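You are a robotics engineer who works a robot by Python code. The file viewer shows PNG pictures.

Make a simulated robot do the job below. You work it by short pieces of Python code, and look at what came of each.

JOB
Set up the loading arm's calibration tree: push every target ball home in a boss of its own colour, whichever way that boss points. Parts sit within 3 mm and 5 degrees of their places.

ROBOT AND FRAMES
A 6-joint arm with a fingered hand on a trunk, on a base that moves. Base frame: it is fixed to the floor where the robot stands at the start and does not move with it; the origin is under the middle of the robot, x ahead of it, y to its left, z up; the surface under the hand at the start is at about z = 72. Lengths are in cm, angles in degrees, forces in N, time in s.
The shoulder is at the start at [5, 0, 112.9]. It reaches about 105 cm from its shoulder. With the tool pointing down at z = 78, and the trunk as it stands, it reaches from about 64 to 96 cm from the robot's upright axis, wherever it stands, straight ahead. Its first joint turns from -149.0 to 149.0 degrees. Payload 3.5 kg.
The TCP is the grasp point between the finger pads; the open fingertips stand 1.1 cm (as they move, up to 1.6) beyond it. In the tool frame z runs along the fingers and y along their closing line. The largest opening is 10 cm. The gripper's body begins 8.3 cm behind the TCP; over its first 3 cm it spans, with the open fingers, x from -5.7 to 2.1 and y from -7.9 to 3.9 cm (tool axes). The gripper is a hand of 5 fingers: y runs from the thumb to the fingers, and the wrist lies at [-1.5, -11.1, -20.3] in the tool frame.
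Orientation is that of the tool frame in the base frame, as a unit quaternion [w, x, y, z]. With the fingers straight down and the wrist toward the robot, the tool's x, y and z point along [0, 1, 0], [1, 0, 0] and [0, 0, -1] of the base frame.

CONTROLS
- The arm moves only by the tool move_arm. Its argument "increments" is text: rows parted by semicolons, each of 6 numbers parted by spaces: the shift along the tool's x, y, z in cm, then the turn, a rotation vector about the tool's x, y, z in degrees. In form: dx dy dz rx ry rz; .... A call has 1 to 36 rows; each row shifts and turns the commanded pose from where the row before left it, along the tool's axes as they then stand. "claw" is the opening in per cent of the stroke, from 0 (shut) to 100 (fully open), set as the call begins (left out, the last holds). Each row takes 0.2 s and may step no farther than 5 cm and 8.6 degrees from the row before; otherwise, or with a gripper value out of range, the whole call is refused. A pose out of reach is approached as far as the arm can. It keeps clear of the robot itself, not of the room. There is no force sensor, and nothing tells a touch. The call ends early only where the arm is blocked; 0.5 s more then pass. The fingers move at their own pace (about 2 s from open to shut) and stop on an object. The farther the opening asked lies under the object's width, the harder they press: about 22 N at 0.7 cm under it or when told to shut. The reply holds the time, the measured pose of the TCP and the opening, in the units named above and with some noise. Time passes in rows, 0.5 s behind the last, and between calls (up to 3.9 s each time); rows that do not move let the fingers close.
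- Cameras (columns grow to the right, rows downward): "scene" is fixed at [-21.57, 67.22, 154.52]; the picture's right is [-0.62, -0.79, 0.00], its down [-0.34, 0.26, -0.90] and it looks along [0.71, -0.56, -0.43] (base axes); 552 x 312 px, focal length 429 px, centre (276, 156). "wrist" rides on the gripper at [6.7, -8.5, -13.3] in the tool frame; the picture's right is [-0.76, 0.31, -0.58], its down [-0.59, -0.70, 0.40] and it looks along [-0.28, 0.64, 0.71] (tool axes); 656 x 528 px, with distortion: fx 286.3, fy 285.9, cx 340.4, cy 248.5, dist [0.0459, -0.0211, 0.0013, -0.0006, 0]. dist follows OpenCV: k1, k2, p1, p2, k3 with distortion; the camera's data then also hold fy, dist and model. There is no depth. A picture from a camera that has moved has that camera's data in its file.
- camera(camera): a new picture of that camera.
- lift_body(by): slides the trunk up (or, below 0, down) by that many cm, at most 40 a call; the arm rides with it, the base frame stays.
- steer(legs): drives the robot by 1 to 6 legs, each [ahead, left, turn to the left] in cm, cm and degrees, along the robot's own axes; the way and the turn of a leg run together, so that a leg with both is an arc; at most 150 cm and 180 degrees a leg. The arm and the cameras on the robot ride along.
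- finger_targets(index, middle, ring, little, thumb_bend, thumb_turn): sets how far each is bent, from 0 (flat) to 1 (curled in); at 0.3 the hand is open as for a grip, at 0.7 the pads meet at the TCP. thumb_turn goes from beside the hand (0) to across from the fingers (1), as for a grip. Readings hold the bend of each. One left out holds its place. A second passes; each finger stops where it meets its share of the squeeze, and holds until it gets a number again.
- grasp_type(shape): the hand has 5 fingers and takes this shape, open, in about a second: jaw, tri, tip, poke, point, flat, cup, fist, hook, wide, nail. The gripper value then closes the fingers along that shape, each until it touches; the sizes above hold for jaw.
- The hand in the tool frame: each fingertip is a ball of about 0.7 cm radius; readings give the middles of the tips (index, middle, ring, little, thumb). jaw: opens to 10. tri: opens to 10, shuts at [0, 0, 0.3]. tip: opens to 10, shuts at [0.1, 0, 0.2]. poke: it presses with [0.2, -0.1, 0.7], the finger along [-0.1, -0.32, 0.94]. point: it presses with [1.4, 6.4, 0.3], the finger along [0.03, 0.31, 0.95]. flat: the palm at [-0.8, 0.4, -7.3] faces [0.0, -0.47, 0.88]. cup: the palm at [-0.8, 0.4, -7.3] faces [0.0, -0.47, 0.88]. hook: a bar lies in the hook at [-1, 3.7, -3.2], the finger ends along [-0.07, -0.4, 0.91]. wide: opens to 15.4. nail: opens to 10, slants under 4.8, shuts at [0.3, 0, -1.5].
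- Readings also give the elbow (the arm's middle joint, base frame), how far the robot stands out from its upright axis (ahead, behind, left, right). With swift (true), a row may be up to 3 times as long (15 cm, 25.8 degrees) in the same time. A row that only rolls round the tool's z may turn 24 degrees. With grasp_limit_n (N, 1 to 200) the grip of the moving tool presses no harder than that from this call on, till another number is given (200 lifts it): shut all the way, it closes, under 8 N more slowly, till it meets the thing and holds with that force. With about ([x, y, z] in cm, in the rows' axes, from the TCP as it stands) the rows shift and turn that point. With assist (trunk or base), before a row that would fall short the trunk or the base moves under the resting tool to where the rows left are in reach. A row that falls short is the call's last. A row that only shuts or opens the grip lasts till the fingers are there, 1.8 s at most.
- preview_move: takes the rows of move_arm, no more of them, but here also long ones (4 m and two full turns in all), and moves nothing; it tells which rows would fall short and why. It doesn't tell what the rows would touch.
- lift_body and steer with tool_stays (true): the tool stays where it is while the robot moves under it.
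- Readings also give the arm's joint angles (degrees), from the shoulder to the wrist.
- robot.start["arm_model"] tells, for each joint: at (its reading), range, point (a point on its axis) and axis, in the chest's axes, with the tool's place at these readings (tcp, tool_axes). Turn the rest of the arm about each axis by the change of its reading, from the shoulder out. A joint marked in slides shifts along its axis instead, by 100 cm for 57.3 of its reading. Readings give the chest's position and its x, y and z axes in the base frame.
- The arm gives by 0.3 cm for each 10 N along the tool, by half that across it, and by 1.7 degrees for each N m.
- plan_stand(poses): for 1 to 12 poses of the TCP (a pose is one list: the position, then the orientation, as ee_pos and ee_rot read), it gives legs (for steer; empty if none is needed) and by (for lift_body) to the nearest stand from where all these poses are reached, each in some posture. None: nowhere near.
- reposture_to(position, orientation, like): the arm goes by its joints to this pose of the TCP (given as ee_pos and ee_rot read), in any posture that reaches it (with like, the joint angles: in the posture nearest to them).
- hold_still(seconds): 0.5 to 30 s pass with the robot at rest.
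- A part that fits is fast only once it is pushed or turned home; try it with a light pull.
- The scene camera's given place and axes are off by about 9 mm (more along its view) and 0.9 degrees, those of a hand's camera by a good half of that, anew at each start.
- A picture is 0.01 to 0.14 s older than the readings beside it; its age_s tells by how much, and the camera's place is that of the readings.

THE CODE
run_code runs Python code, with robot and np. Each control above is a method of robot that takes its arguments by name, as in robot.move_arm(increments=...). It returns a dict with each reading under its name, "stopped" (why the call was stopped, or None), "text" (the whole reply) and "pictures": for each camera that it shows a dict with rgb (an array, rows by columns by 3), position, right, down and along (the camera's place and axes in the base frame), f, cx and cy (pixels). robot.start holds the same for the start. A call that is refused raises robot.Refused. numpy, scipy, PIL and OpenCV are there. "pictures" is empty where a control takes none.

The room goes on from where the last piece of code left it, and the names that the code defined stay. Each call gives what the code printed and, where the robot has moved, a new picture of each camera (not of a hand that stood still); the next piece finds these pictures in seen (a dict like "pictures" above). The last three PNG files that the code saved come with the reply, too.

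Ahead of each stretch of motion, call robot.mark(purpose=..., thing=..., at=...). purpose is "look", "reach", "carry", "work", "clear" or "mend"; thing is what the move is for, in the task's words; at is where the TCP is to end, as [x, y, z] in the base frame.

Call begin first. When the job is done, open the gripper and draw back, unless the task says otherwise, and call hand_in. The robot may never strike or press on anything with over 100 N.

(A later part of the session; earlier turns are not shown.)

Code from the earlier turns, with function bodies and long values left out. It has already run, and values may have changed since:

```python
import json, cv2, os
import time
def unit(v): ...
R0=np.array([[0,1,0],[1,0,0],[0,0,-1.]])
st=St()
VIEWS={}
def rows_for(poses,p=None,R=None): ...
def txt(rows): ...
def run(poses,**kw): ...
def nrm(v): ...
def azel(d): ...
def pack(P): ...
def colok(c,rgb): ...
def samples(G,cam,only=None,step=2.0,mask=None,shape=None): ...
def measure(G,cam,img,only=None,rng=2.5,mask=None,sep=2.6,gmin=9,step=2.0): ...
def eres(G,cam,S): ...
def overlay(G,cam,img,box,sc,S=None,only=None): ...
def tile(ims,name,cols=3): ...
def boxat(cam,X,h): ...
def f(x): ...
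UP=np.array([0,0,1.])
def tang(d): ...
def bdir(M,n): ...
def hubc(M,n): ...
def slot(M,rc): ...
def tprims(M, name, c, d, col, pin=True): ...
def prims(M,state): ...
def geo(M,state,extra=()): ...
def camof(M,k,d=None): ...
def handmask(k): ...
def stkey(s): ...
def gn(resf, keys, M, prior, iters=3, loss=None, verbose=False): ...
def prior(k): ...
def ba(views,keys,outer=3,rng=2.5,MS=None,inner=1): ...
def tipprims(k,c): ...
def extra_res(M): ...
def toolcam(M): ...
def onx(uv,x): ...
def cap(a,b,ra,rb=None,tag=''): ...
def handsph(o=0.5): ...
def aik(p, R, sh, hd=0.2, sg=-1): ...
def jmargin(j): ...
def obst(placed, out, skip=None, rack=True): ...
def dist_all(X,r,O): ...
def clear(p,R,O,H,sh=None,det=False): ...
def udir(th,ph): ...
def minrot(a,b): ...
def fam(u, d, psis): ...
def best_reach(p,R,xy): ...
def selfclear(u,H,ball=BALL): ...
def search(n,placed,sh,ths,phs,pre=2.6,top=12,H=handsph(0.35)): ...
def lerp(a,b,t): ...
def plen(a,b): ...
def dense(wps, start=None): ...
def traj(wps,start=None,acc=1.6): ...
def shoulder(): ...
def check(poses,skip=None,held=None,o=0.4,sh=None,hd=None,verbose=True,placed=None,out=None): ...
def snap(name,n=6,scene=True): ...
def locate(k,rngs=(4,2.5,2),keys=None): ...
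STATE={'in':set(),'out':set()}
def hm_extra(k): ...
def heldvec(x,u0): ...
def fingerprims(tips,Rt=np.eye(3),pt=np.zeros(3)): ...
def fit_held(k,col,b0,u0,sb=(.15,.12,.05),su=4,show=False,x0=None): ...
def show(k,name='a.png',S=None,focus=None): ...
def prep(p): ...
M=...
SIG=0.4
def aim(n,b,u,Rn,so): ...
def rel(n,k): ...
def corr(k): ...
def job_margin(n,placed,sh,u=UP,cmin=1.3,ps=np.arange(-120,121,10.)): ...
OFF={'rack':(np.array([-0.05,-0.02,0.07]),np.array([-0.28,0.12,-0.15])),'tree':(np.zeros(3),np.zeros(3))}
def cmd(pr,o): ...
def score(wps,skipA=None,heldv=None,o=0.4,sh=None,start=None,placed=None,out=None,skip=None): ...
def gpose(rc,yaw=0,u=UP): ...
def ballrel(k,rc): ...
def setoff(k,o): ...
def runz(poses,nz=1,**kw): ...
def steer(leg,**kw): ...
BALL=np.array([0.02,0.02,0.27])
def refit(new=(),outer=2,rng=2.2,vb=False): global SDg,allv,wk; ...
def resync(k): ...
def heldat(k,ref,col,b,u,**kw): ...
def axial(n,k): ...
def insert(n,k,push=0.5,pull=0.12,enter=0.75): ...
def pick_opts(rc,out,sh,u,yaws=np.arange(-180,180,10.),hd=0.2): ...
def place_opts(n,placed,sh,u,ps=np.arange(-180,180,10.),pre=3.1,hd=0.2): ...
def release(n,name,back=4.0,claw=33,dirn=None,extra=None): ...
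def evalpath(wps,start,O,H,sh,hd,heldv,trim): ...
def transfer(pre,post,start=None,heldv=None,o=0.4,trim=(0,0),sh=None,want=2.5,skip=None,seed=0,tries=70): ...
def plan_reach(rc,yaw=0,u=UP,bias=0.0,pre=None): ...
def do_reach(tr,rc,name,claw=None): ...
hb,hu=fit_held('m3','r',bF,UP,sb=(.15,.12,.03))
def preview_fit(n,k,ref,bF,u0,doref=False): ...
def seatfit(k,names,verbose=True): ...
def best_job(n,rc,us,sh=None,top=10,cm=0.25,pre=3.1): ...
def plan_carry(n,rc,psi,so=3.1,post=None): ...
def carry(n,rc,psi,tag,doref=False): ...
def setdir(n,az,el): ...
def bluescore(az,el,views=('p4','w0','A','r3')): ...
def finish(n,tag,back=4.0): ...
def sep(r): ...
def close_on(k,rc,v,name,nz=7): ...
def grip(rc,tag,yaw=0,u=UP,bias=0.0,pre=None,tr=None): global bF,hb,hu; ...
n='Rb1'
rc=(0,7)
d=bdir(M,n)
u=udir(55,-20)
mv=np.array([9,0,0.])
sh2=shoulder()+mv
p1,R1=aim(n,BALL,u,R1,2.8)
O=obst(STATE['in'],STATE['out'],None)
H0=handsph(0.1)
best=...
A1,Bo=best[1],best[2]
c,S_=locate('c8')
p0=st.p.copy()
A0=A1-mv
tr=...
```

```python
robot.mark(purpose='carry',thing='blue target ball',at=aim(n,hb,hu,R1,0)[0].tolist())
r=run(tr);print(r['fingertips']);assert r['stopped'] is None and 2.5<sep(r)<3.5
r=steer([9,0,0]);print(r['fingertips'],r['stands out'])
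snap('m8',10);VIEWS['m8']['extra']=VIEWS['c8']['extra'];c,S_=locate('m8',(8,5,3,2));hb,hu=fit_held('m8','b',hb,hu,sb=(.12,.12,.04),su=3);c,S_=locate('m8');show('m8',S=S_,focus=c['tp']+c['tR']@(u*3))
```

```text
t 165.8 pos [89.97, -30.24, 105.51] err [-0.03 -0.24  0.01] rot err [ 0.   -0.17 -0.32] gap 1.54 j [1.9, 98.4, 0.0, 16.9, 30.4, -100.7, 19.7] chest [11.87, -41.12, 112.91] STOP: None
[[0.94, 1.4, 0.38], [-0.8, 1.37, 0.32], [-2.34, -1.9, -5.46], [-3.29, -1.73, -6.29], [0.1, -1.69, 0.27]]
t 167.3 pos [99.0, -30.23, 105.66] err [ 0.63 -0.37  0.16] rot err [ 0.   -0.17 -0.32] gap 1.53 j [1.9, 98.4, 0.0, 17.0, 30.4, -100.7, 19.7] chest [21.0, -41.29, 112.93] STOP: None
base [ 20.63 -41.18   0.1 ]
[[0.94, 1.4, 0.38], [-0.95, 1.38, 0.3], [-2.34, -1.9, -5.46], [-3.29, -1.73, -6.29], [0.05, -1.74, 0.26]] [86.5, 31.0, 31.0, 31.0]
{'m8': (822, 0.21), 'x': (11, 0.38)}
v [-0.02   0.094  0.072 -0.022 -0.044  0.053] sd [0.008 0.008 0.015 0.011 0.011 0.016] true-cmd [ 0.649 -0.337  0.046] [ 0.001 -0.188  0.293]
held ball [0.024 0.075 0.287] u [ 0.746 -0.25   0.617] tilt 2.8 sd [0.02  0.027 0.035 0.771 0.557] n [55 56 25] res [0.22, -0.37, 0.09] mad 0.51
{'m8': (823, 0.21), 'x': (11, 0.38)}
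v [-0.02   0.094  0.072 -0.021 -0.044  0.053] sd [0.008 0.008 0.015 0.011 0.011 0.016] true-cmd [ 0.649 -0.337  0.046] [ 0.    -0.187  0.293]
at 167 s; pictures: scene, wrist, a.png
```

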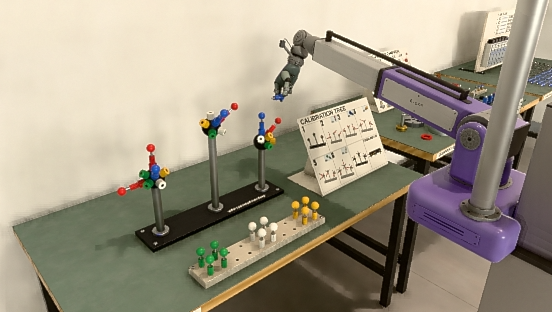

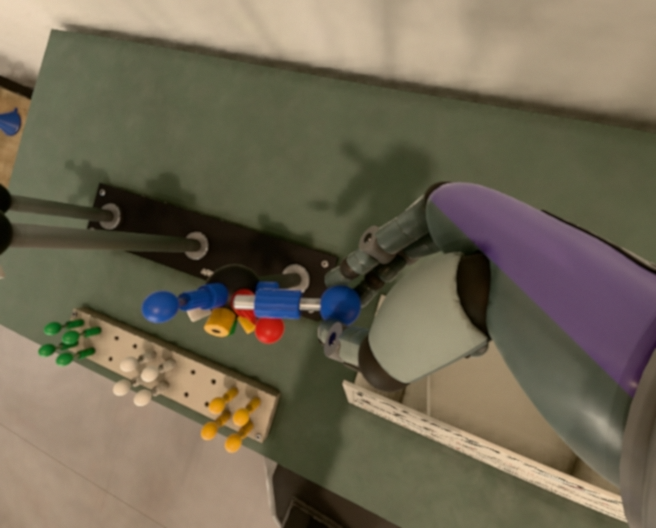

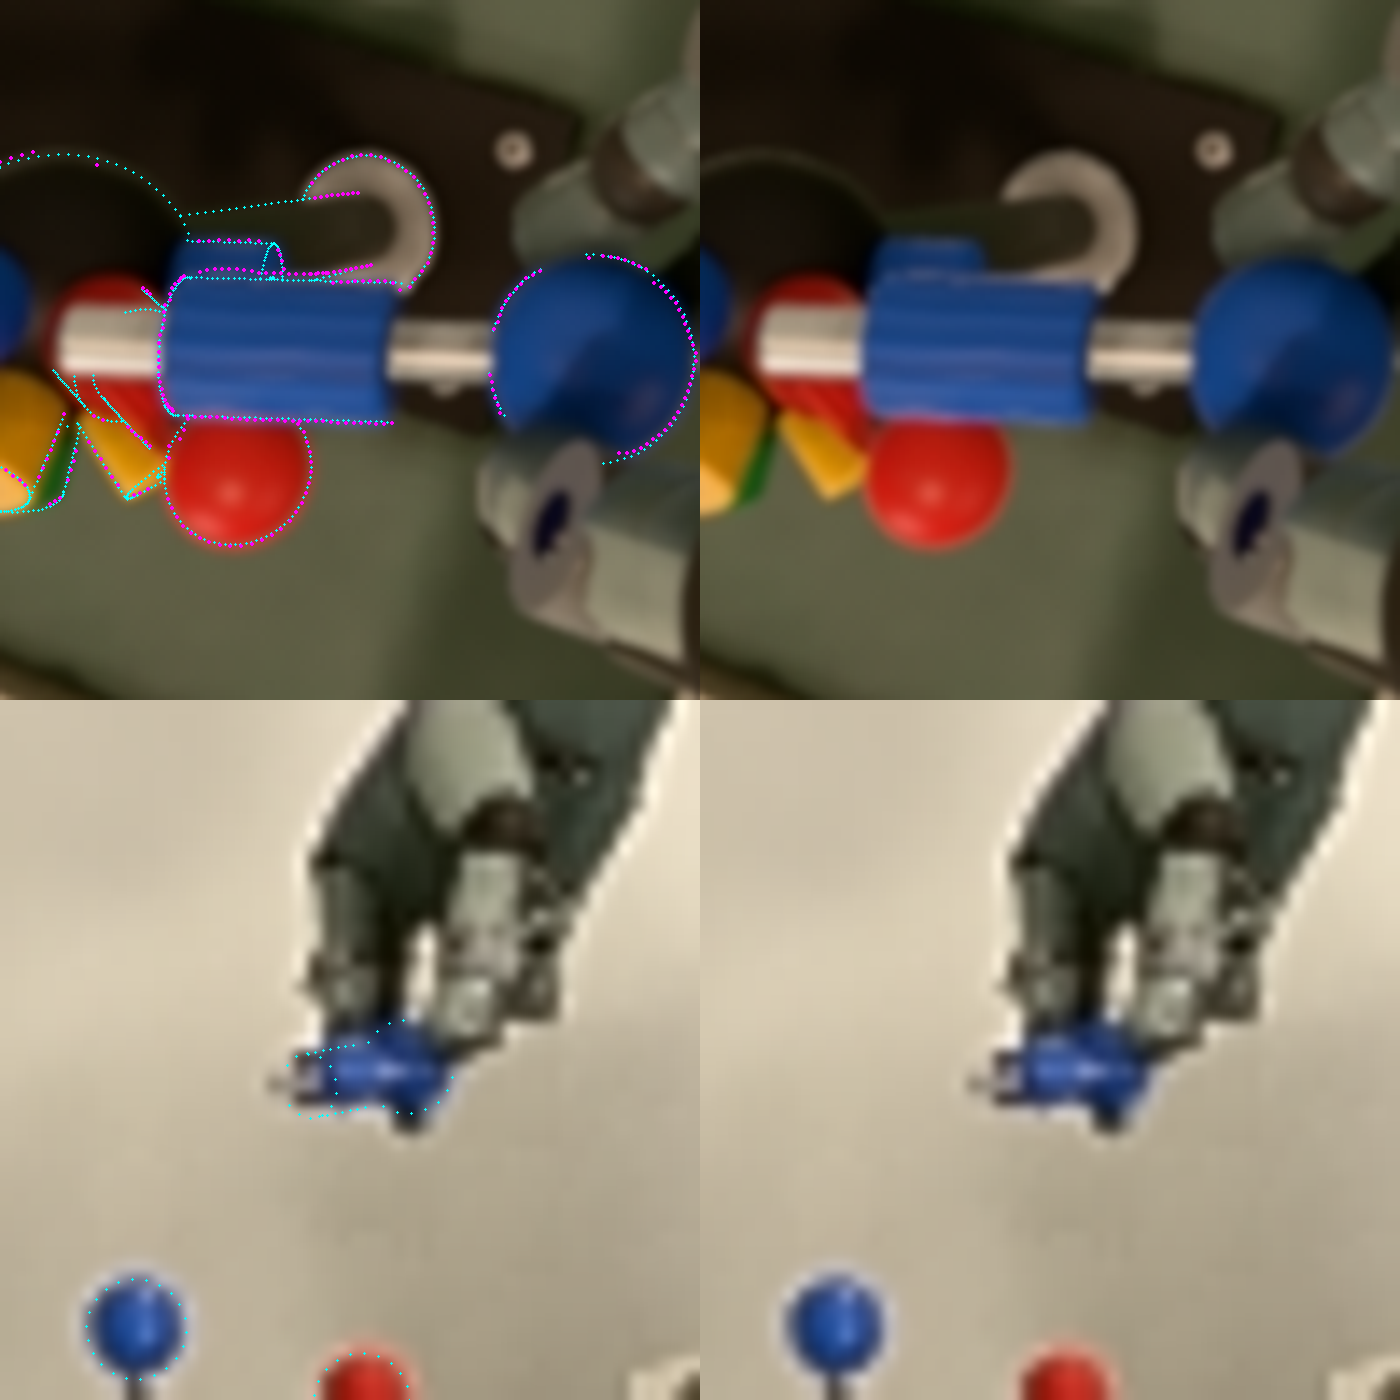

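```python
src=r'''
def fit_held2(k,col,b0,u0,sb=(.12,.12,.04),su=3,name='a.png',use_end=True):
    p=VIEWS[k];ps=VIEWS[k+'_s'];c=camof(M,k);cs0=camof(M,'s0');X={'h':np.r_[b0,0,0.],'o':np.zeros(2),'e':np.zeros(1)}
    base=prims(M,p['state']);nb=len(base)
    def G(X,wr):
        b,u=heldvec(X['h'],u0);Mm=dict(M);Mm['tg']=M['tg'].copy();Mm['tg'][2]+=X['e'][0]*wr
        return pack(tprims(Mm,'held',c['tp']+c['tR']@b,c['tR']@u,col)+fingerprims(p['tips'],c['tR'],c['tp'])+[q for q in base if q[1]<2])
    def cs(X): q=dict(cs0);q['cx']+=X['o'][0];q['cy']+=X['o'][1];return q
    mask=np.zeros((528,656),np.uint8);cv2.fillPoly(mask,[np.array([(656,260),(440,200),(392,288),(368,325),(350,350),(354,385),(375,408),(656,528)],np.int32)],1)
    only=lambda s:s[:5]=='held.'
    for rng in(4,2.5,2,1.5):
        S=measure(G(X,1),c,prep(p),only=only,rng=rng,mask=mask>0,step=1.5);Q=measure(G(X,0),cs(X),prep(ps),only=only,rng=min(rng,2),step=0.7,sep=1.0)
        def rf(X,key):
            o={'a':eres(G(X,1),c,S)*S['w']/(SIG*1.5)}
            if Q is not None and len(Q['I']): o['b']=eres(G(X,0),cs(X),Q)*Q['w']/(SIG*1.2)
            return o
        SD=gn(rf,['h','o','e'],X,lambda k_:{'h':(np.r_[b0,0,0],np.r_[sb,su,su]),'o':(0,.2),'e':(0,.06)}[k_],2)
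    b,u=heldvec(X['h'],u0);print('held2 ball',b,'u',u,'tilt %.1f'%np.degrees(np.arccos(min(1,u@u0))),'sd',SD['h'],'off',X['o'],'e',X['e'],'n',len(S['I']),0 if Q is None else np.bincount(Q['I']))
    p['held']=(b,u,col);p['extra']=lambda c,b=b,u=u,col=col,t=p['tips']:tprims(M,'held',c['tp']+c['tR']@b,c['tR']@u,col)+fingerprims(t,c['tR'],c['tp']);p['heldS']=S
    F=c['tp']+c['tR']@(u*3.5);Ga=geo(M,p['state'],p['extra'](c))
    tile([overlay(Ga,c,p['rgb'],boxat(c,F,70),6,S),overlay(Ga,cs(X),ps['rgb'],boxat(cs0,F,14),30,Q)],name,2)
    return b,u
'''
exec(src);open('held.py','a').write(src)
cb,cu,_=VIEWS['c8']['held'];u0=camof(M,'c8')['tR'].T@(-UP);print(cu,u0)
hb,hu=fit_held2('m8','b',cb,u0)
print('world dir',camof(M,'m8')['tR']@hu)
```

```text
[ 0.773 -0.263  0.577] [ 0.771 -0.282  0.571]
held2 ball [0.03  0.069 0.288] u [ 0.77  -0.276  0.576] tilt 0.4 sd [0.019 0.026 0.032 1.131 0.735] off [-0.011  0.118] e [-0.064] n 129 [13  3]
world dir [-0.329  0.921  0.208]
at 167 s; pictures: a.png
```

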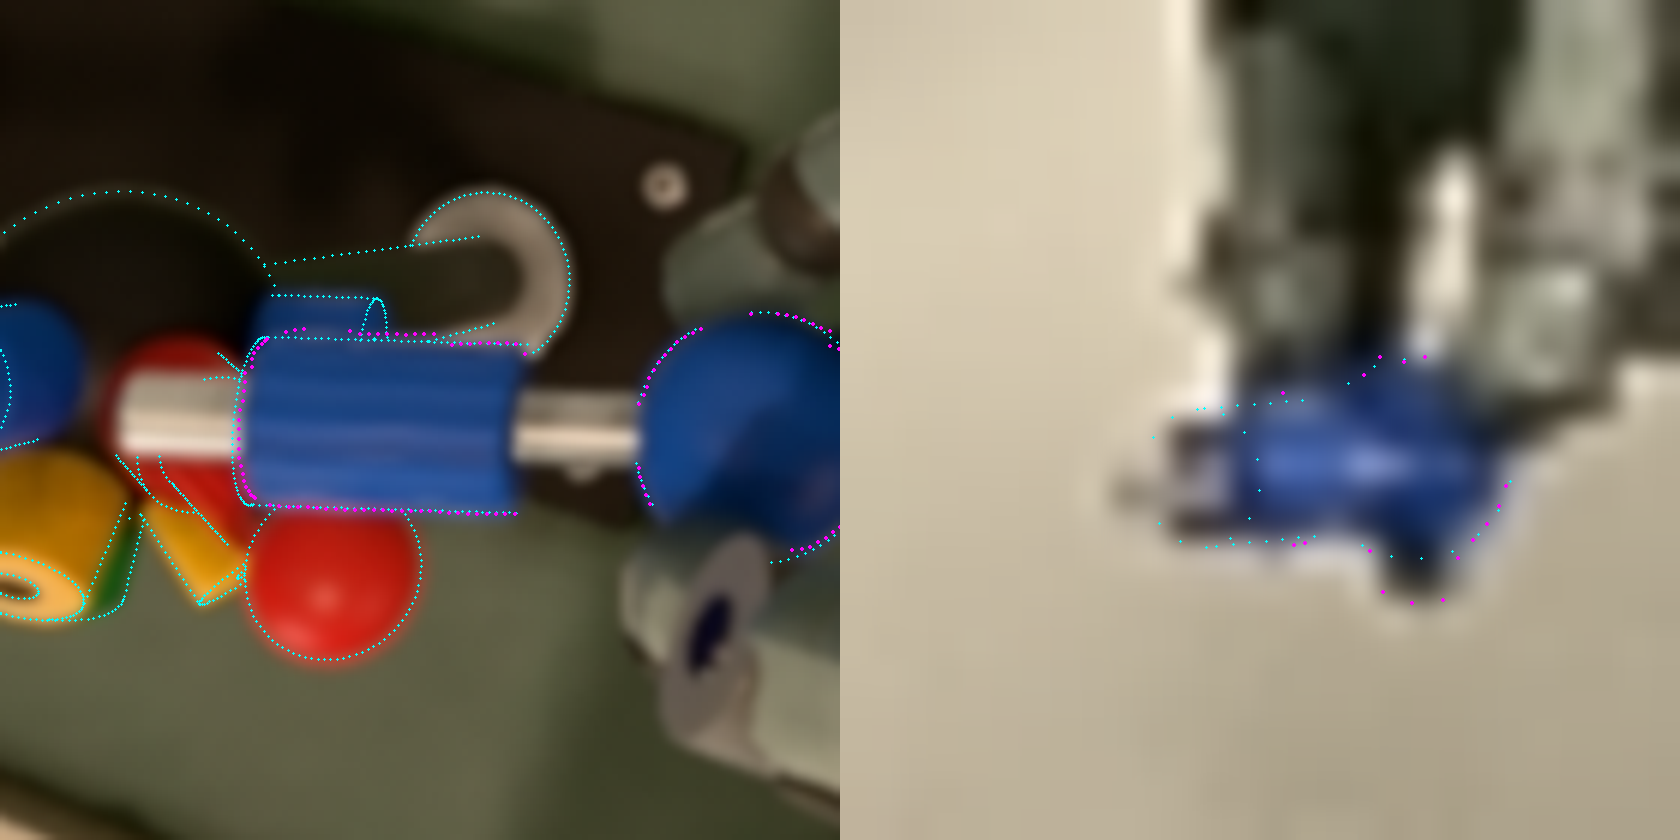

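```python
resync('m8');OFF['tree']=(np.zeros(3),np.zeros(3))
p1,R1=aim(n,hb,hu,R1,2.8)
tr=traj([(p1+Bo,R1,2.6,3),(p1,R1,1.6,0)]);cc=check(tr,held=(hb,hu),o=0.1);assert cc[0]>2 and cc[2]>3
r=run(tr);print(r['fingertips'])
snap('p8',10);VIEWS['p8']['extra']=VIEWS['m8']['extra'];c,S_=locate('p8');hb,hu=fit_held2('p8','b',hb,hu,su=1.5)
refit(['p8','m8'],rng=3);print(azel(bdir(M,n)),SDg['dRb1']);c,S_=locate('p8');hb,hu=fit_held2('p8','b',hb,hu,su=1.5);rel(n,'p8');show('p8','b.png',S=S_,focus=c['tp']+c['tR']@(u*7))
```

```text
rows 9 clear [ 4.92  3.05 13.48] @ [3 8 8] held 0.47 @ 8 jm 10.1 @ 4 dj [0. 2. 0. 1. 0. 2. 1.] end [  0.  87.   0.  15.  30. -90.  16.]
t 169.6 pos [96.69, -28.14, 90.55] err [ 0.025 -0.068  0.086] rot err [-0.02 -0.08 -0.06] gap 1.52 j [0.3, 87.1, 0.0, 15.3, 30.1, -90.3, 15.5] chest [20.95, -41.28, 112.93] STOP: None
[[0.99, 1.37, 0.29], [-0.95, 1.38, 0.3], [-2.34, -1.9, -5.46], [-3.29, -1.73, -6.29], [-0.1, -1.7, 0.2]]
{'p8': (901, 0.33), 'x': (11, 0.38)}
v [ 0.067  0.093  0.171  0.045 -0.131  0.039] sd [0.003 0.003 0.009 0.007 0.007 0.013] true-cmd [ 0.008  0.092 -0.044] [-0.132 -0.016  0.162]
held2 ball [0.024 0.075 0.3  ] u [ 0.763 -0.292  0.577] tilt 1.0 sd [0.02  0.026 0.032 0.893 0.623] off [0.011 0.13 ] e [-0.053] n 131 [12]
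{'s0': (701, 0.26), 'w0': (404, 0.24), 'A': (756, 0.19), 'B': (733, 0.22), 'C': (582, 0.17), 'D': (1154, 0.17), 'E': (1072, 0.16), 'G': (742, 0.18), 'H': (658, 0.28), 'm2': (634, 0.23), 'p2': (608, 0.33), 'm3': (933, 0.21), 'r3': (994, 0.24), 'g3': (1071, 0.17), 'p4': (759, 0.25), 'p6': (491, 0.24), 'p7': (673, 0.2), 'r4': (847, 0.23), 'g7': (1148, 0.21), 'p8': (934, 0.28), 'm8': (821, 0.19), 'x': (11, 0.35)}
he [ 0.375 -0.044 -0.193 -0.343  0.275 -0.102] [0.03  0.04  0.038] hubs [89.318 25.557 92.979] [ 90.905   4.617 103.991] [ 92.46  -16.3    92.994] rack [65.932  2.747 79.256  4.262  4.401  4.601] dim [3.057 4.797 1.183 0.429 1.298 2.577]
[-109.596  -12.772] [0.268 0.133]
{'p8': (919, 0.27), 'x': (11, 0.35)}
v [ 0.076  0.033  0.106 -0.042 -0.127  0.026] sd [0.002 0.003 0.007 0.007 0.007 0.012] true-cmd [0.007 0.057 0.038] [-0.147 -0.095  0.127]
held2 ball [0.008 0.107 0.31 ] u [ 0.763 -0.293  0.576] tilt 0.1 sd [0.02  0.026 0.032 0.893 0.622] off [0.001 0.113] e [-0.063] n 131 [13]
tip axial/lateral(tool) (np.float64(1.25), array([-0.05, -0.09,  0.03]))  ball (np.float64(7.75), array([ 0.01, -0.02, -0.02])) angle 0.9
at 170 s; pictures: scene, wrist, a.png, b.png
```

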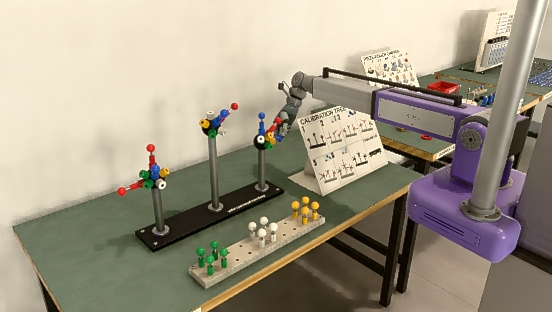

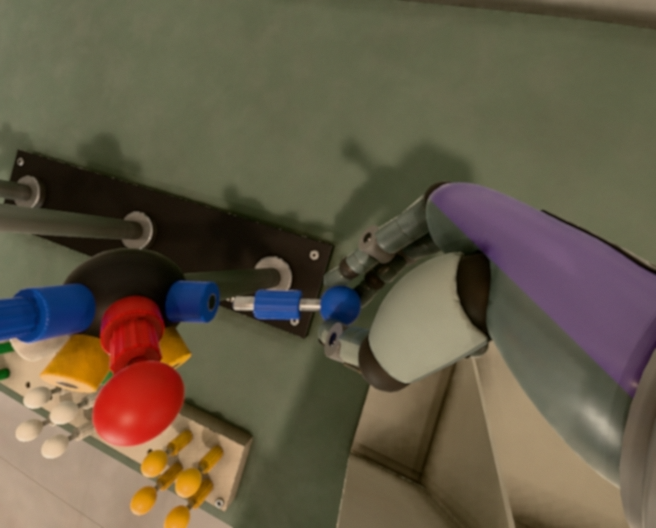

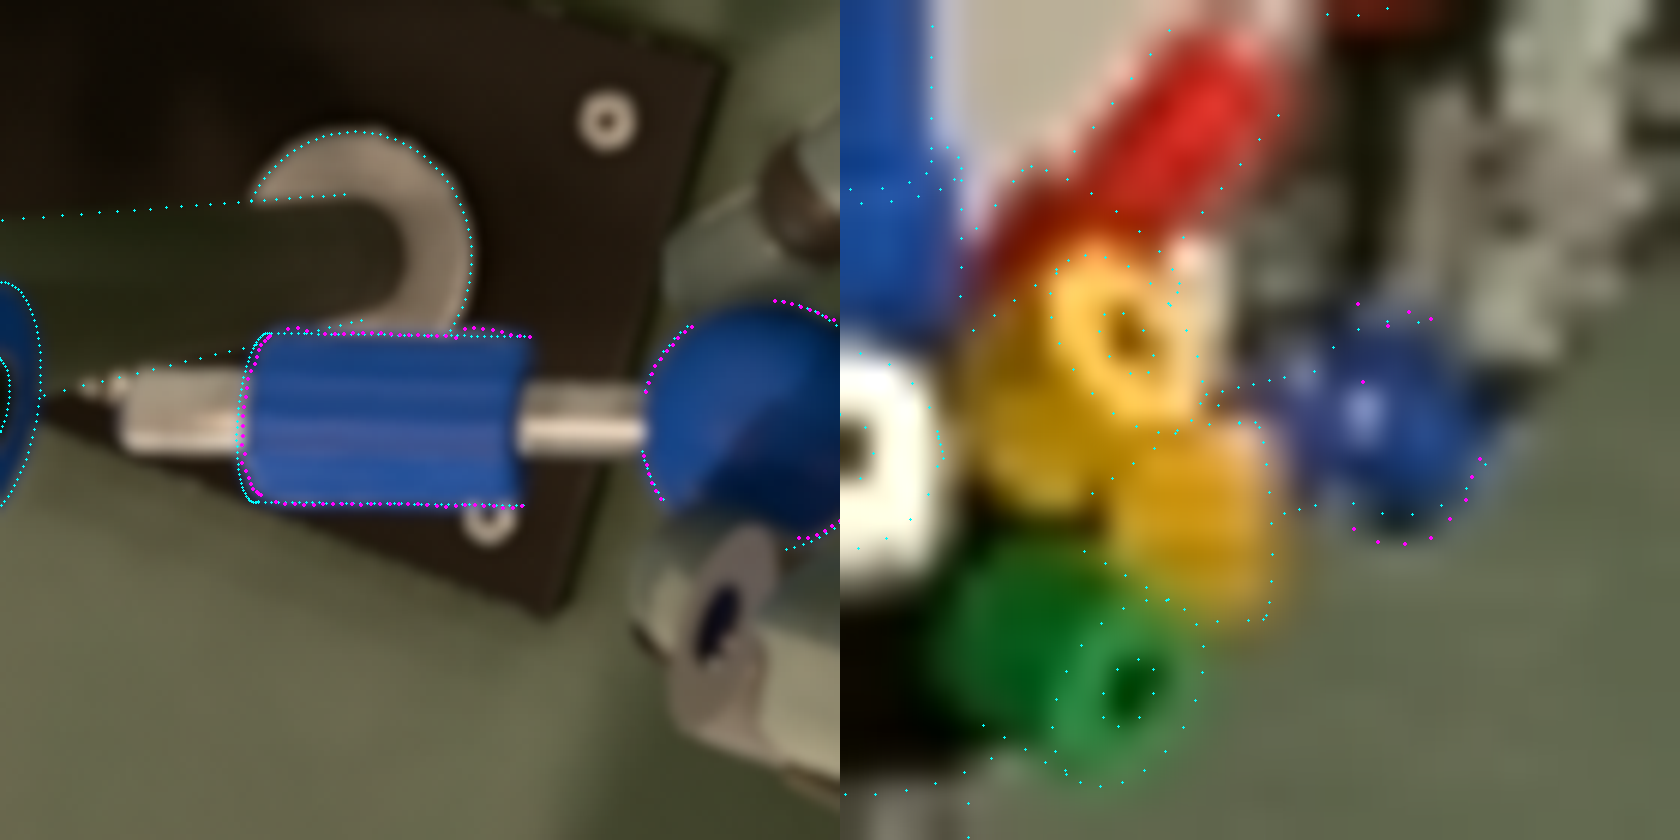

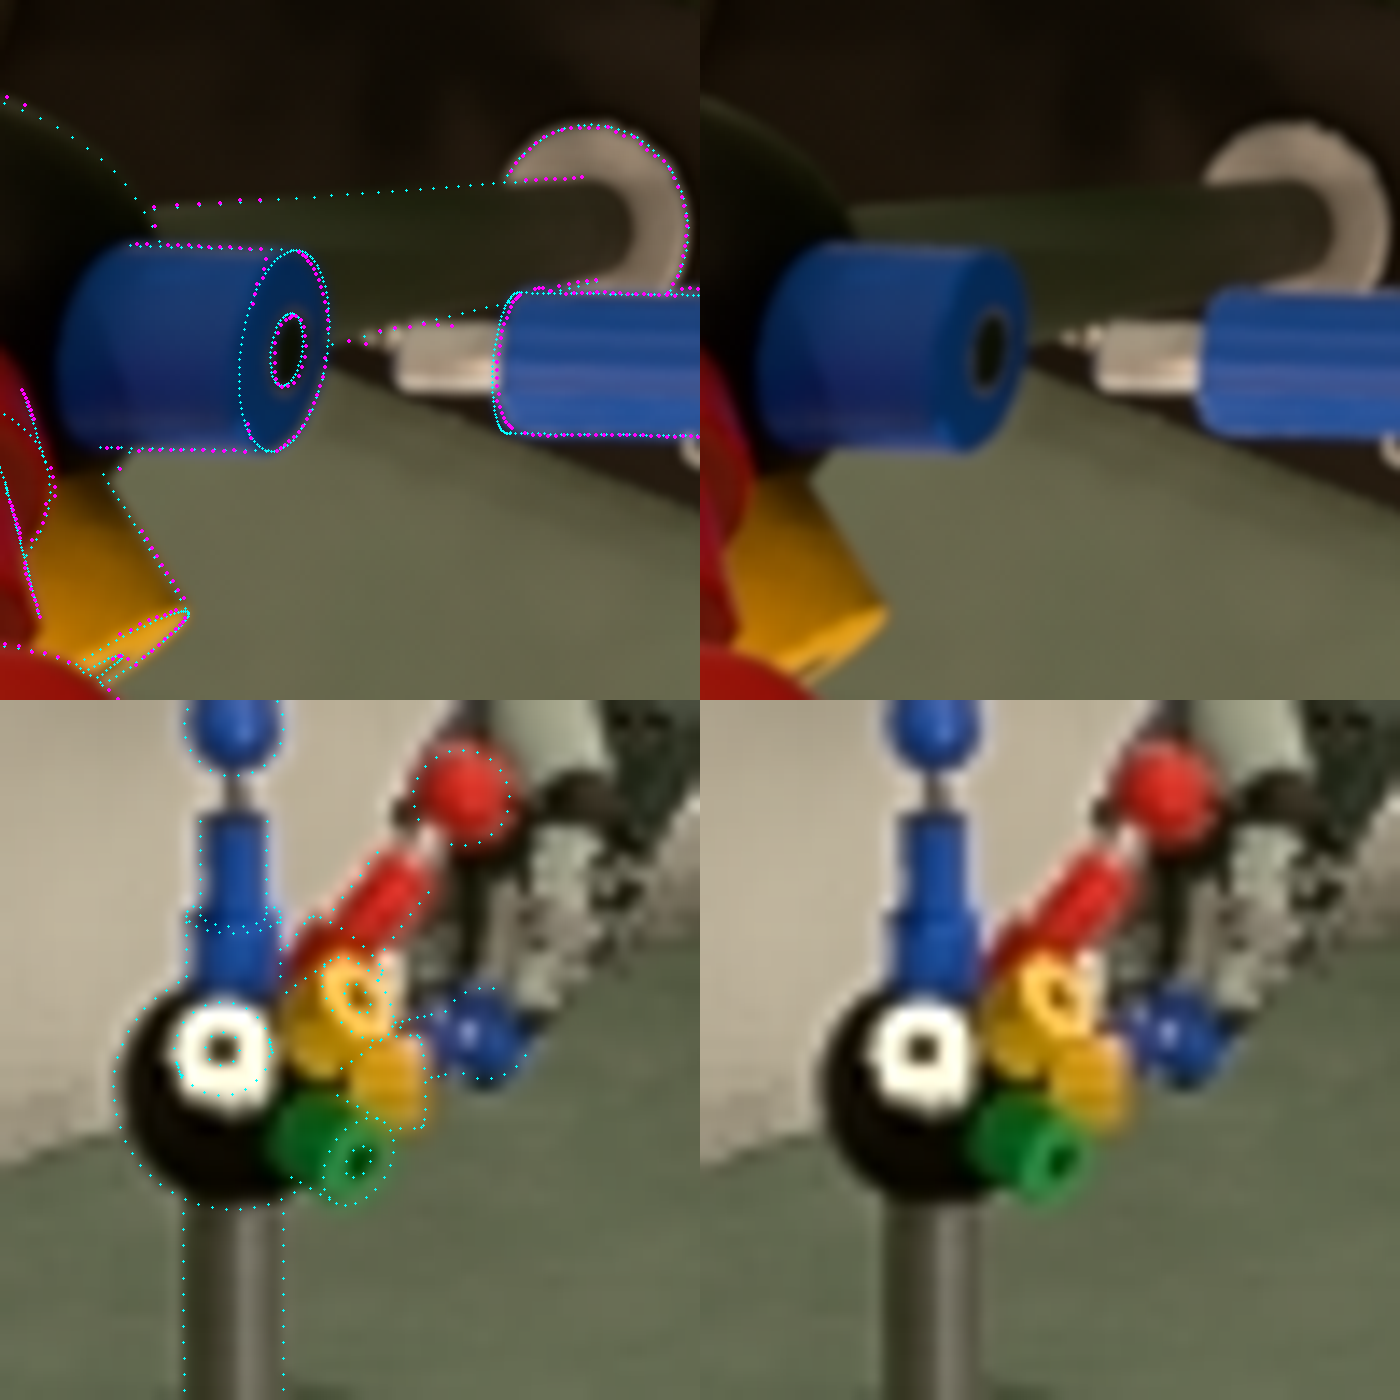

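```python
ok=insert(n,'p8',push=0.45,pull=0.15);print(ok)
k='hp8' if 'hp8' in VIEWS else 'ip8';c=camof(M,k);show(k,'a.png',focus=c['tp']+c['tR']@(u*4))
```

```text
t 170.7 pos [95.97, -26.31, 90.86] err [-0.05  -0.048 -0.004] rot err [-0.09  0.01  0.03] gap 1.51 j [-1.0, 87.3, 0.0, 14.8, 30.3, -89.6, 17.8] chest [20.83, -41.12, 112.92] STOP: None
{'ip8': (938, 0.28), 'x': (11, 0.35)}
v [ 0.136  0.027  0.013  0.051 -0.071  0.051] sd [0.002 0.002 0.007 0.007 0.007 0.012] true-cmd [0.004 0.075 0.033] [-0.1    0.007 -0.023]
held ball [-0.084  0.108  0.365] u [ 0.759 -0.287  0.585] tilt 0.7 sd [0.03  0.038 0.062 1.114 0.776] n [52 56 24] res [0.1, -0.48, 0.24] mad 0.56
tip axial/lateral(tool) (np.float64(-0.69), array([-0.08,  0.05,  0.13]))  ball (np.float64(5.81), array([-0.06, -0.  ,  0.08])) angle 0.6
give -0.02 standoff 0.77 lat 0.10
t 172.6 pos [95.74, -25.53, 91.21] err [-0.079  0.167  0.21 ] rot err [-0.18 -0.04 -0.16] gap 1.56 j [-1.5, 87.5, 0.0, 14.7, 30.4, -89.4, 18.2] chest [20.85, -41.09, 112.93] STOP: None
{'hp8': (990, 0.26), 'x': (11, 0.35)}
v [0.053 0.079 0.065 0.108 0.027 0.059] sd [0.002 0.002 0.007 0.006 0.007 0.012] true-cmd [-0.044  0.254  0.144] [ 0.033 -0.121  0.03 ]
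held ball [ 0.005 -0.079  0.067] u [ 0.774 -0.285  0.565] tilt 1.0 sd [0.022 0.03  0.05  0.42  0.344] n [53 54 24] res [0.55, -0.23, -0.22] mad 0.66
SEAT standoff -0.01 lat 0.35 tips [[0.59, 1.56, 0.32], [-0.95, 1.38, 0.3], [-2.34, -1.9, -5.46], [-3.29, -1.73, -6.29], [-0.18, -1.71, 0.22]]
True
at 173 s; pictures: scene, wrist, a.png
```

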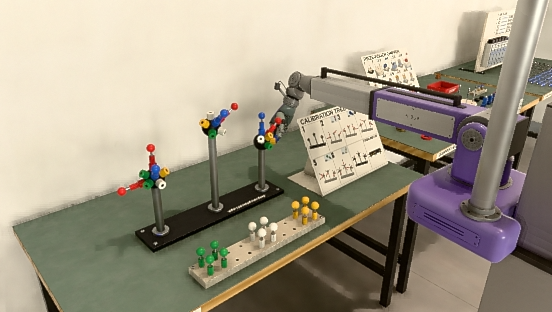

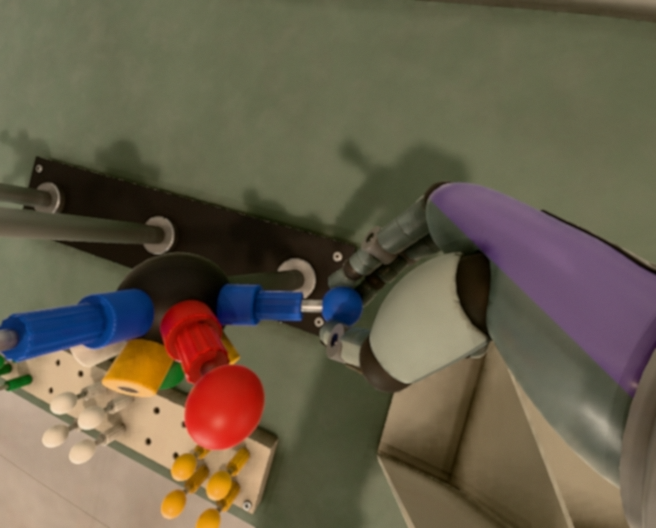

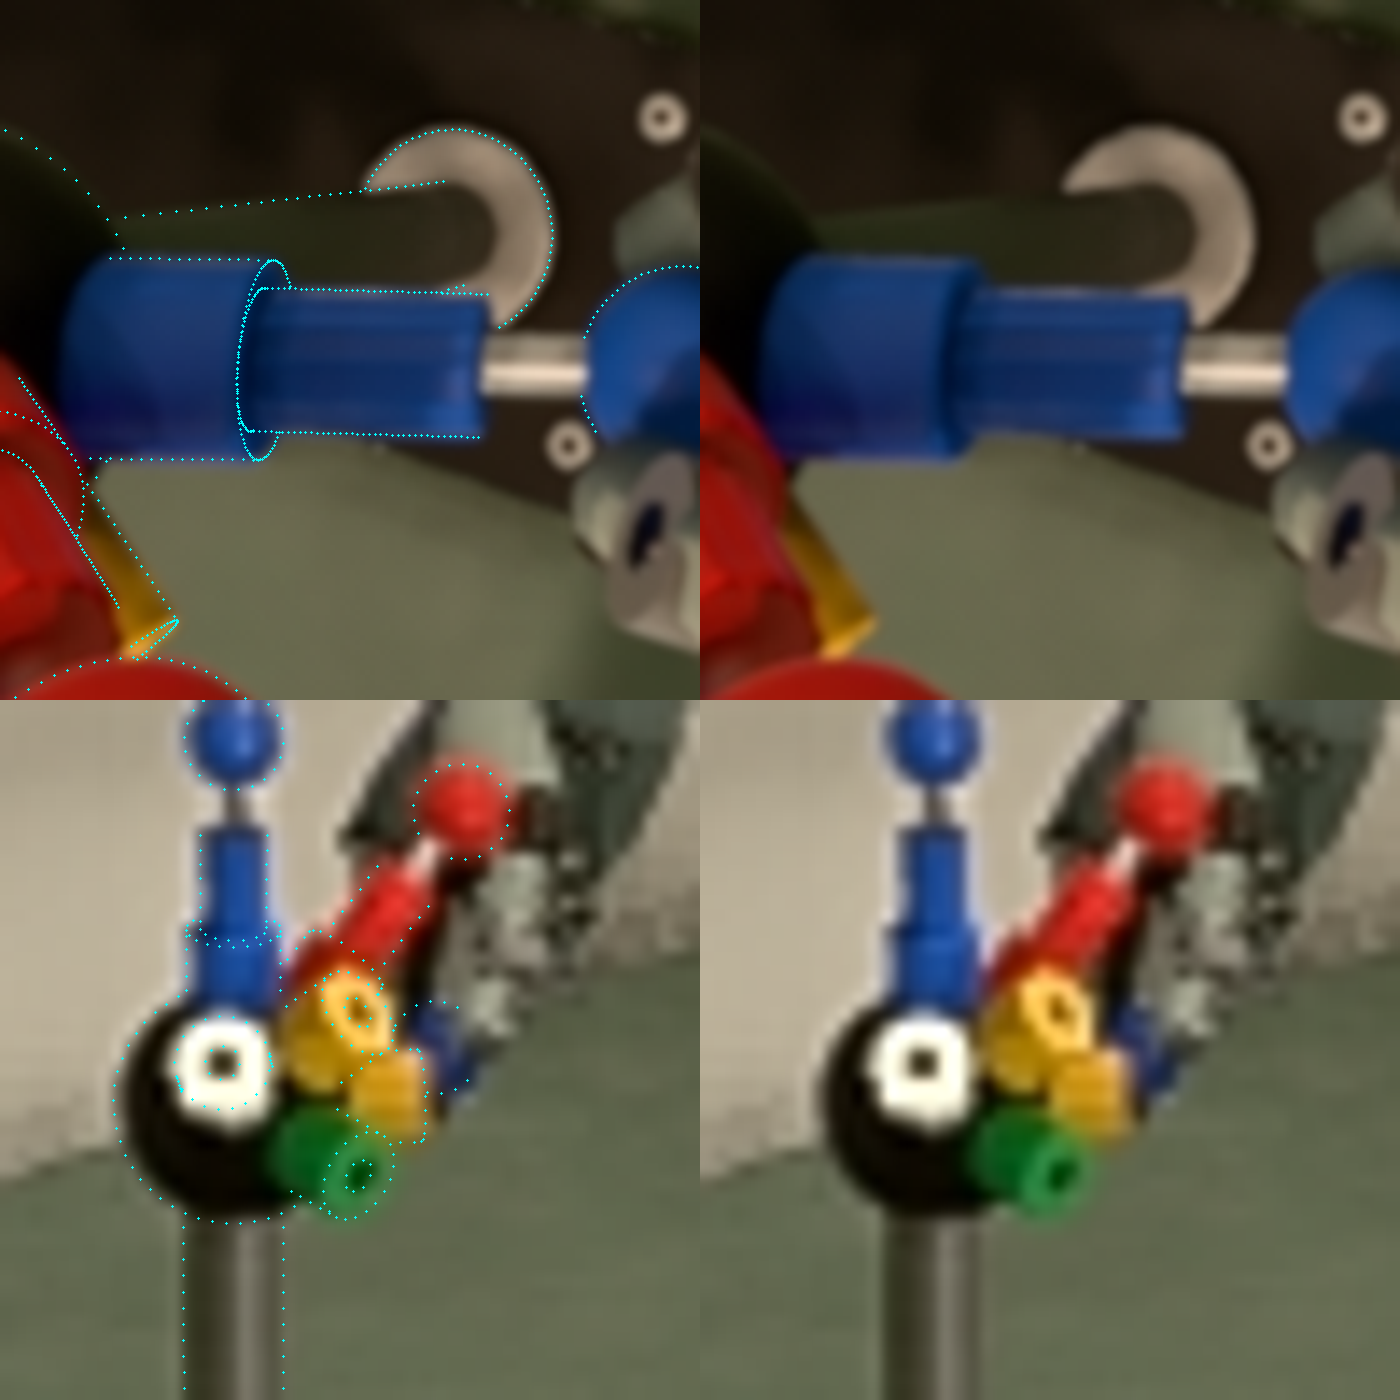

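```python
zt=-st.R[:,2];STATE['in'].add(n)
ex=[(st.p+unit(zt+d*0.3)*4.5,st.R,1.8,2.5),(np.array([99,-30,106.]),st.R,3.5,0)]
cc=check(traj(ex),skip=n);tq=traj(ex);check(tq[2:]);assert cc[0]>1.8 and cc[2]>3
release(n,'r8',extra=ex);seatfit('r8_s',[n])
rest=['Ry1','Ry0','Ly','My','Lg0','Lg1','Mg','Rg','Lw','Mw0','Mw1','Rw']
US3=[(0,0)]+[(t,p) for t in(15,30) for p in range(-180,180,45)]
stn=[(5,-20),(5,-10),(5,0),(5,10),(5,20),(8,30),(12,40),(10,-30)]
print(stn)
for i,n_ in enumerate(rest):
    row=[]
    for sx,sy in stn:
        sh=np.array([sx,sy,112.9]);bs=None
        for th,ph in US3:
            ps,c2,m2,_,_=place_opts(n_,STATE['in']|set(rest[:i]),sh,udir(th,ph),np.arange(-180,180,15.))
            ok=(c2>1.8)&(m2>5)
            if ok.any():
                j=np.where(ok)[0][np.argmin(np.abs(ps[ok]))];cs_=th/15+abs(ps[j])/60
                if bs is None or cs_<bs[0]: bs=(cs_,th,ph,int(ps[j]))
        row.append('%16s'%('-' if bs is None else str(bs[1:]).replace(' ','')))
    print('%4s'%n_,*row)
```

```text
rows 8 clear [ 3.37  3.38 14.26] @ [0 0 0] held 9.0 @ 0 jm 10.1 @ 7 dj [1. 2. 0. 1. 0. 2. 1.] end [   2.   99.    0.   17.   31. -101.   21.]
rows 6 clear [ 3.14  4.23 16.58] @ [0 1 0] held 9.0 @ 0 jm 10.1 @ 5 dj [0. 2. 0. 0. 0. 2. 1.] end [   2.   99.    0.   17.   31. -101.   21.]
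rows 8 clear [ 3.37  3.38 14.26] @ [0 0 0] held 9.0 @ 0 jm 10.1 @ 7 dj [1. 2. 0. 1. 0. 2. 1.] end [   2.   99.    0.   17.   31. -101.   21.]
t 175.8 pos [99.0, -29.98, 106.06] err [0.   0.02 0.06] rot err [-0.16 -0.05  0.03] gap 3.42 j [1.8, 98.7, 0.0, 16.9, 30.7, -100.7, 21.0] chest [20.84, -41.14, 112.92] STOP: None
[[0.96, 2.28, 0.35], [-0.98, 2.37, 0.41], [-2.44, -1.64, -4.12], [-3.33, -1.6, -4.9], [-0.14, -2.62, 0.31]]
{'r8': (884, 0.19), 'x': (11, 0.35)}
v [-0.02  -0.003 -0.01   0.008 -0.052  0.006] sd [0.007 0.008 0.013 0.011 0.011 0.016] true-cmd [-0.002 -0.002  0.059] [-0.149 -0.118 -0.023]
seat Rb1 axial 0.03 lateral 0.03 sd 0.04 n 52
[(5, -20), (5, -10), (5, 0), (5, 10), (5, 20), (8, 30), (12, 40), (10, -30)]
 Ry1      (30,45,-60)      (30,45,-60)    (30,-135,105)    (30,-135,105)                -                -                -      (30,45,-60)
 Ry0          (0,0,0)          (0,0,0)          (0,0,0)          (0,0,0)          (0,0,0)         (0,0,15)         (0,0,45)        (0,0,-15)
  Ly        (0,0,-30)        (0,0,-15)        (0,0,-15)          (0,0,0)          (0,0,0)          (0,0,0)          (0,0,0)         (0,0,15)
  My      (15,-135,0)          (0,0,0)          (0,0,0)          (0,0,0)          (0,0,0)          (0,0,0)          (0,0,0)      (15,-135,0)
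 Lg0                -                -      (30,-135,0)      (15,-135,0)          (0,0,0)          (0,0,0)          (0,0,0)                -
 Lg1      (30,-135,0)        (0,0,-45)          (0,0,0)          (0,0,0)          (0,0,0)          (0,0,0)          (0,0,0)                -
  Mg          (0,0,0)         (0,0,15)         (0,0,30)         (0,0,30)        (0,0,-30)        (0,0,-15)        (0,0,-15)          (0,0,0)
  Rg         (0,0,45)         (0,0,45)         (0,0,60)        (15,90,0)        (15,90,0)        (15,45,0)         (0,0,45)        (0,0,-45)
  Lw        (15,45,0)         (15,0,0)        (0,0,-60)        (0,0,-45)        (0,0,-45)         (0,0,45)         (0,0,60)        (15,90,0)
 Mw0      (15,-135,0)      (15,-180,0)          (0,0,0)          (0,0,0)      (15,-135,0)      (15,-135,0)         (0,0,30)      (15,-180,0)
 Mw1        (0,0,-45)        (0,0,-45)        (0,0,-30)        (0,0,-15)          (0,0,0)          (0,0,0)          (0,0,0)         (0,0,15)
  Rw          (0,0,0)          (0,0,0)         (0,0,15)         (0,0,15)         (0,0,30)        (0,0,-15)          (0,0,0)          (0,0,0)
at 176 s; pictures: scene, wrist, a.png
```

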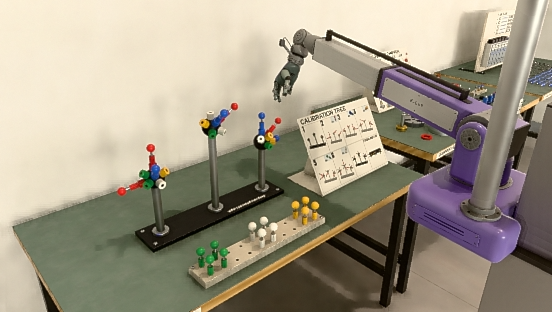

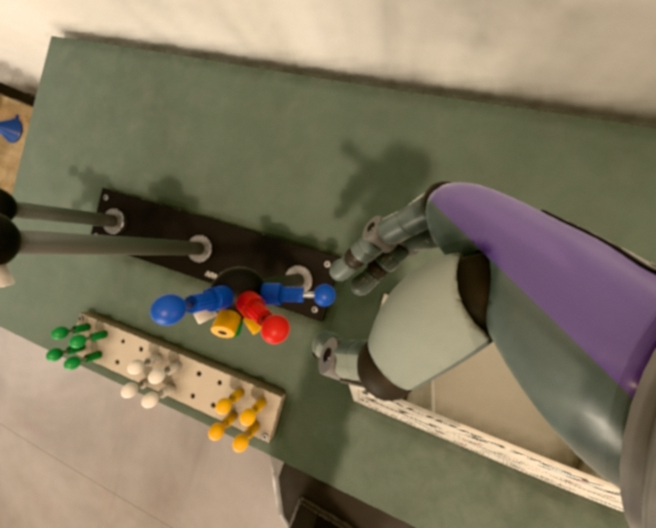

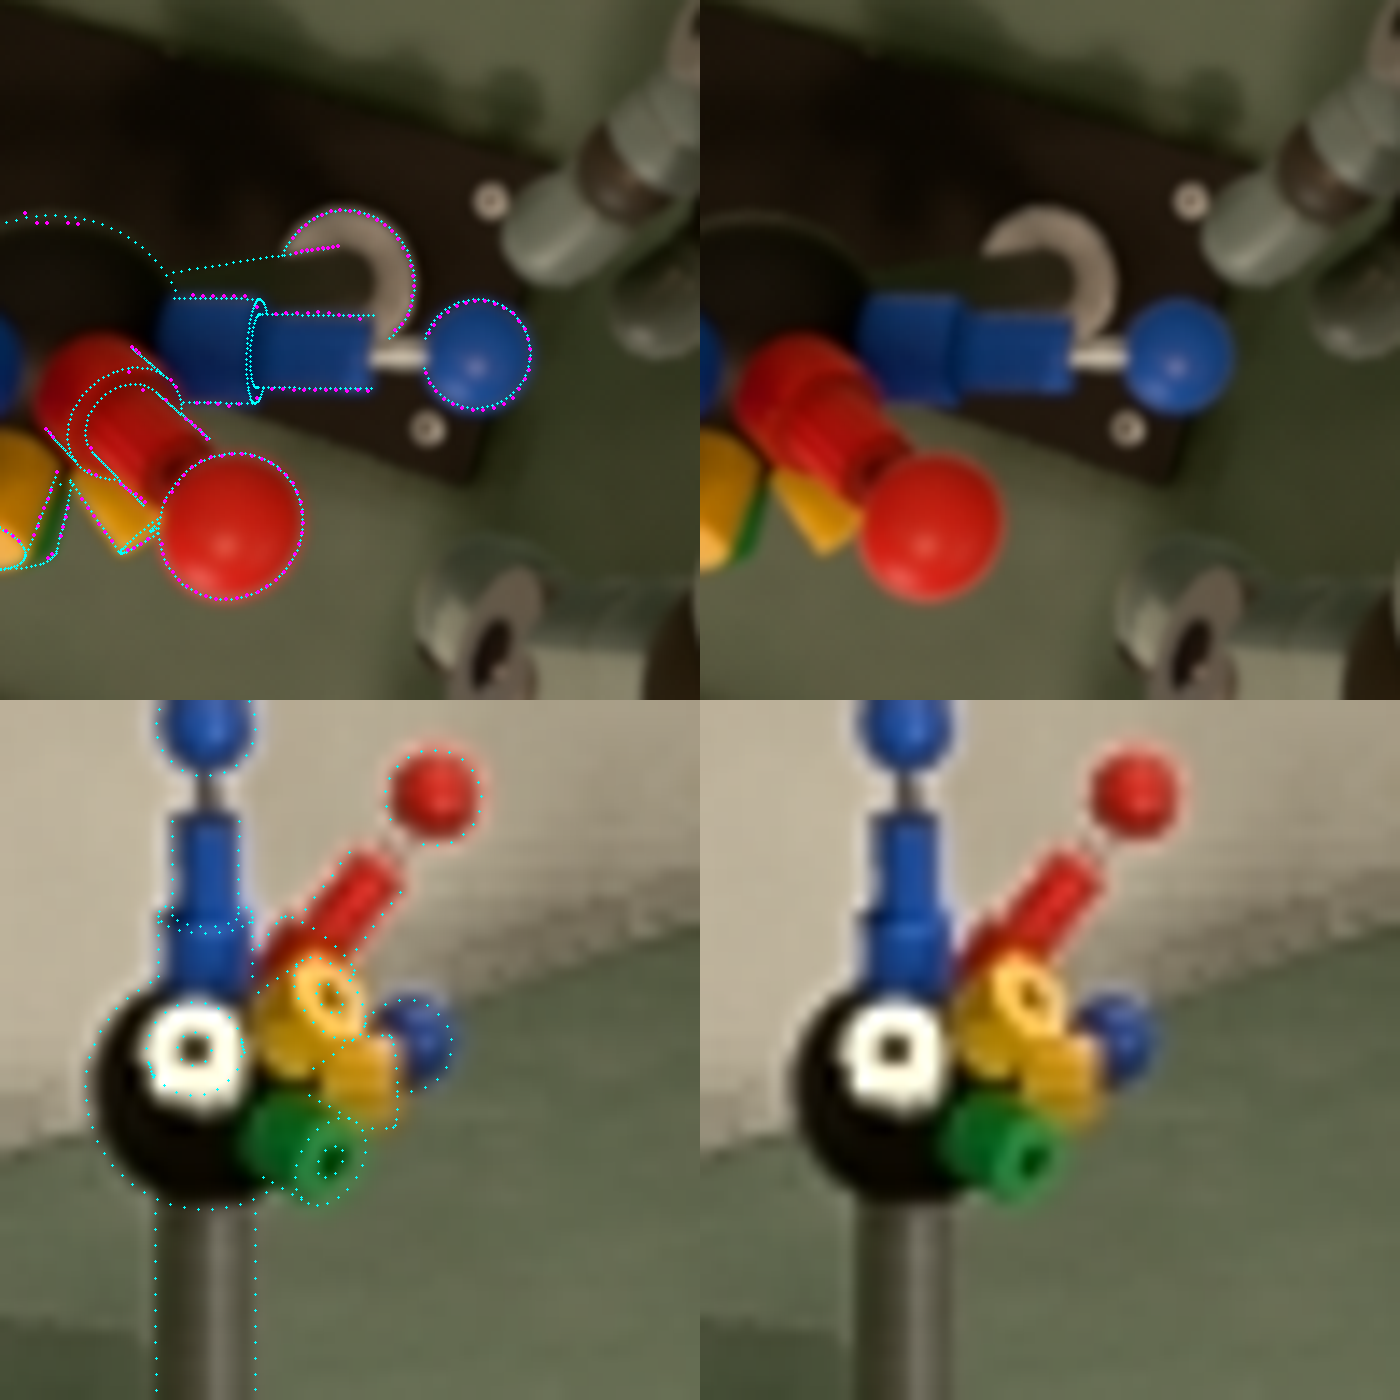

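```python
import io,contextlib
def quiet_best(n,rc,sh,placed,out,us,Rprev=R0,cm=0.25):
    sv=(STATE['in'],STATE['out'],st.R);STATE['in'],STATE['out'],st.R=placed,out,Rprev
    with contextlib.redirect_stdout(io.StringIO()):
        try: res=best_job(n,rc,us,sh,cm=cm)
        except Exception as e: res=[]
    STATE['in'],STATE['out'],st.R=sv
    return res[0] if len(res) else None
jobs=[('Ry0',(0,9)),('Ly',(0,8)),('My',(1,8)),('Ry1',(1,9)),('Mg',(0,1)),('Lg1',(0,0)),('Rg',(1,1)),('Lg0',(1,0)),('Mw1',(0,4)),('Rw',(0,5)),('Lw',(1,4)),('Mw0',(1,5))]
US4=[(0,0)]+[(t,p) for t in(12,22,32) for p in range(-180,180,45)]
t0=time.time()
for sh in([4,0,112.9],[4,6,112.9],[4,-6,112.9]):
    placed=set(STATE['in']);out=set(STATE['out']);print(sh)
    for n_,rc_ in jobs:
        b_=quiet_best(n_,rc_,np.array(sh),placed,out,US4);print(' ',n_,rc_,None if b_ is None else b_.round(1));placed=placed|{n_};out=out|{rc_}
print(time.time()-t0)
```

```text
[4, 0, 112.9]
  Ry0 (0, 9) [  2.9   0.    0.  -50.    0.6  18.8  50.    3.8  12.2  47.8]
  Ly (0, 8) [  2.4   0.    0.  -60.    1.   19.   50.    3.8  22.   54.7]
  My (1, 8) [  2.    0.    0.  -10.    2.   25.3 -10.    3.8  24.1  56.6]
  Ry1 (1, 9) [   5.8   32.  -180.   -60.     3.6   14.5  150.     2.5   20.1  110.3]
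  Mg (0, 1) [  4.8   0.    0.  -50.    0.6  25.5  50.    3.8  12.2 104.7]
  Lg1 (0, 0) [  3.8   0.    0.  -60.    1.   30.1   0.    3.8  11.7 102.4]
  Rg (1, 1) [  4.1   0.    0.    0.    2.4  21.6  70.    3.8  16.6 114.6]
  Lg0 (1, 0) [   3.5   32.  -135.   -30.     3.1    9.2   20.     3.    11.8   54.3]
  Mw1 (0, 4) [  4.9   0.    0.   50.    0.6  21.6 -60.    3.8  15.9 104.6]
  Rw (0, 5) [  2.6   0.    0.  -60.    1.   17.3  30.    3.   26.3  59.7]
  Lw (1, 4) [  3.9  12.   45.  -20.    1.5  29.8   0.    3.4  14.2  94.3]
  Mw0 (1, 5) [   1.    12.  -135.     0.     3.6   11.5    0.     3.    14.4    4.3]
[4, 6, 112.9]
  Ry0 (0, 9) [  2.9   0.    0.  -50.    0.6  23.4  50.    3.8  12.9  47.8]
  Ly (0, 8) [  2.4   0.    0.  -60.    1.   21.7  50.    3.8  20.9  54.7]
  My (1, 8) [  2.    0.    0.  -10.    2.   30.5 -10.    3.8  30.   56.6]
  Ry1 (1, 9) [   6.    32.  -180.   -70.     3.6   16.4  150.     2.5   11.2  105.5]
  Mg (0, 1) [  4.8   0.    0.  -50.    0.6  18.1  40.    3.8  13.1 104.8]
  Lg1 (0, 0) [  3.7   0.    0.  -60.    1.   28.2  10.    3.8  16.2  98.5]
  Rg (1, 1) [  4.   12.  135.   10.    1.9  27.8   0.    2.9  21.6  94.7]
  Lg0 (1, 0) [  3.   22.  -90.  -20.    3.1   8.9  10.    2.9  12.6  54.3]
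  Mw1 (0, 4) [  4.8   0.    0.   50.    0.6  24.2 -60.    3.8  15.1 104.6]
  Rw (0, 5) [  2.6   0.    0.  -60.    1.   15.4  30.    3.   21.2  59.7]
  Lw (1, 4) [  3.9   0.    0.    0.    2.   17.2 -60.    3.6  16.2 105.8]
  Mw0 (1, 5) [   1.    12.  -135.     0.     3.6   14.2    0.     3.    13.7    4.3]
[4, -6, 112.9]
  Ry0 (0, 9) [  2.8   0.    0.  -50.    0.6  16.1  50.    3.8  12.5  47.8]
  Ly (0, 8) [  2.4   0.    0.  -60.    1.   18.3  50.    3.8  23.7  54.7]
  My (1, 8) [  2.    0.    0.  -10.    2.   21.9 -10.    3.8  16.8  56.6]
  Ry1 (1, 9) [   5.9   32.  -180.   -60.     3.6   10.2  150.     2.5   27.5  110.3]
  Mg (0, 1) [  4.8   0.    0.  -50.    0.6  34.4  50.    3.8  16.1 104.7]
  Lg1 (0, 0) [  4.    0.    0.   60.    1.   31.3 -50.    3.8  11.4  90.6]
  Rg (1, 1) [  4.1   0.    0.    0.    2.4  27.9  60.    3.8  16.2 110. ]
  Lg0 (1, 0) [  4.5  32.  -90.    0.    2.7  12.8   0.    2.5   5.5  53.1]
  Mw1 (0, 4) [  4.9   0.    0.   50.    0.6  21.  -60.    3.8  12.2 104.6]
  Rw (0, 5) [  2.6   0.    0.  -60.    1.   21.2  30.    3.   31.5  59.7]
  Lw (1, 4) [  3.9  12.   45.  -20.    1.5  33.5   0.    3.4  18.7  94.3]
  Mw0 (1, 5) [   1.    12.  -135.     0.     3.6   10.8    0.     3.    13.6    4.3]
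165.64570569992065
at 176 s; pictures: none, as the robot has not moved
```

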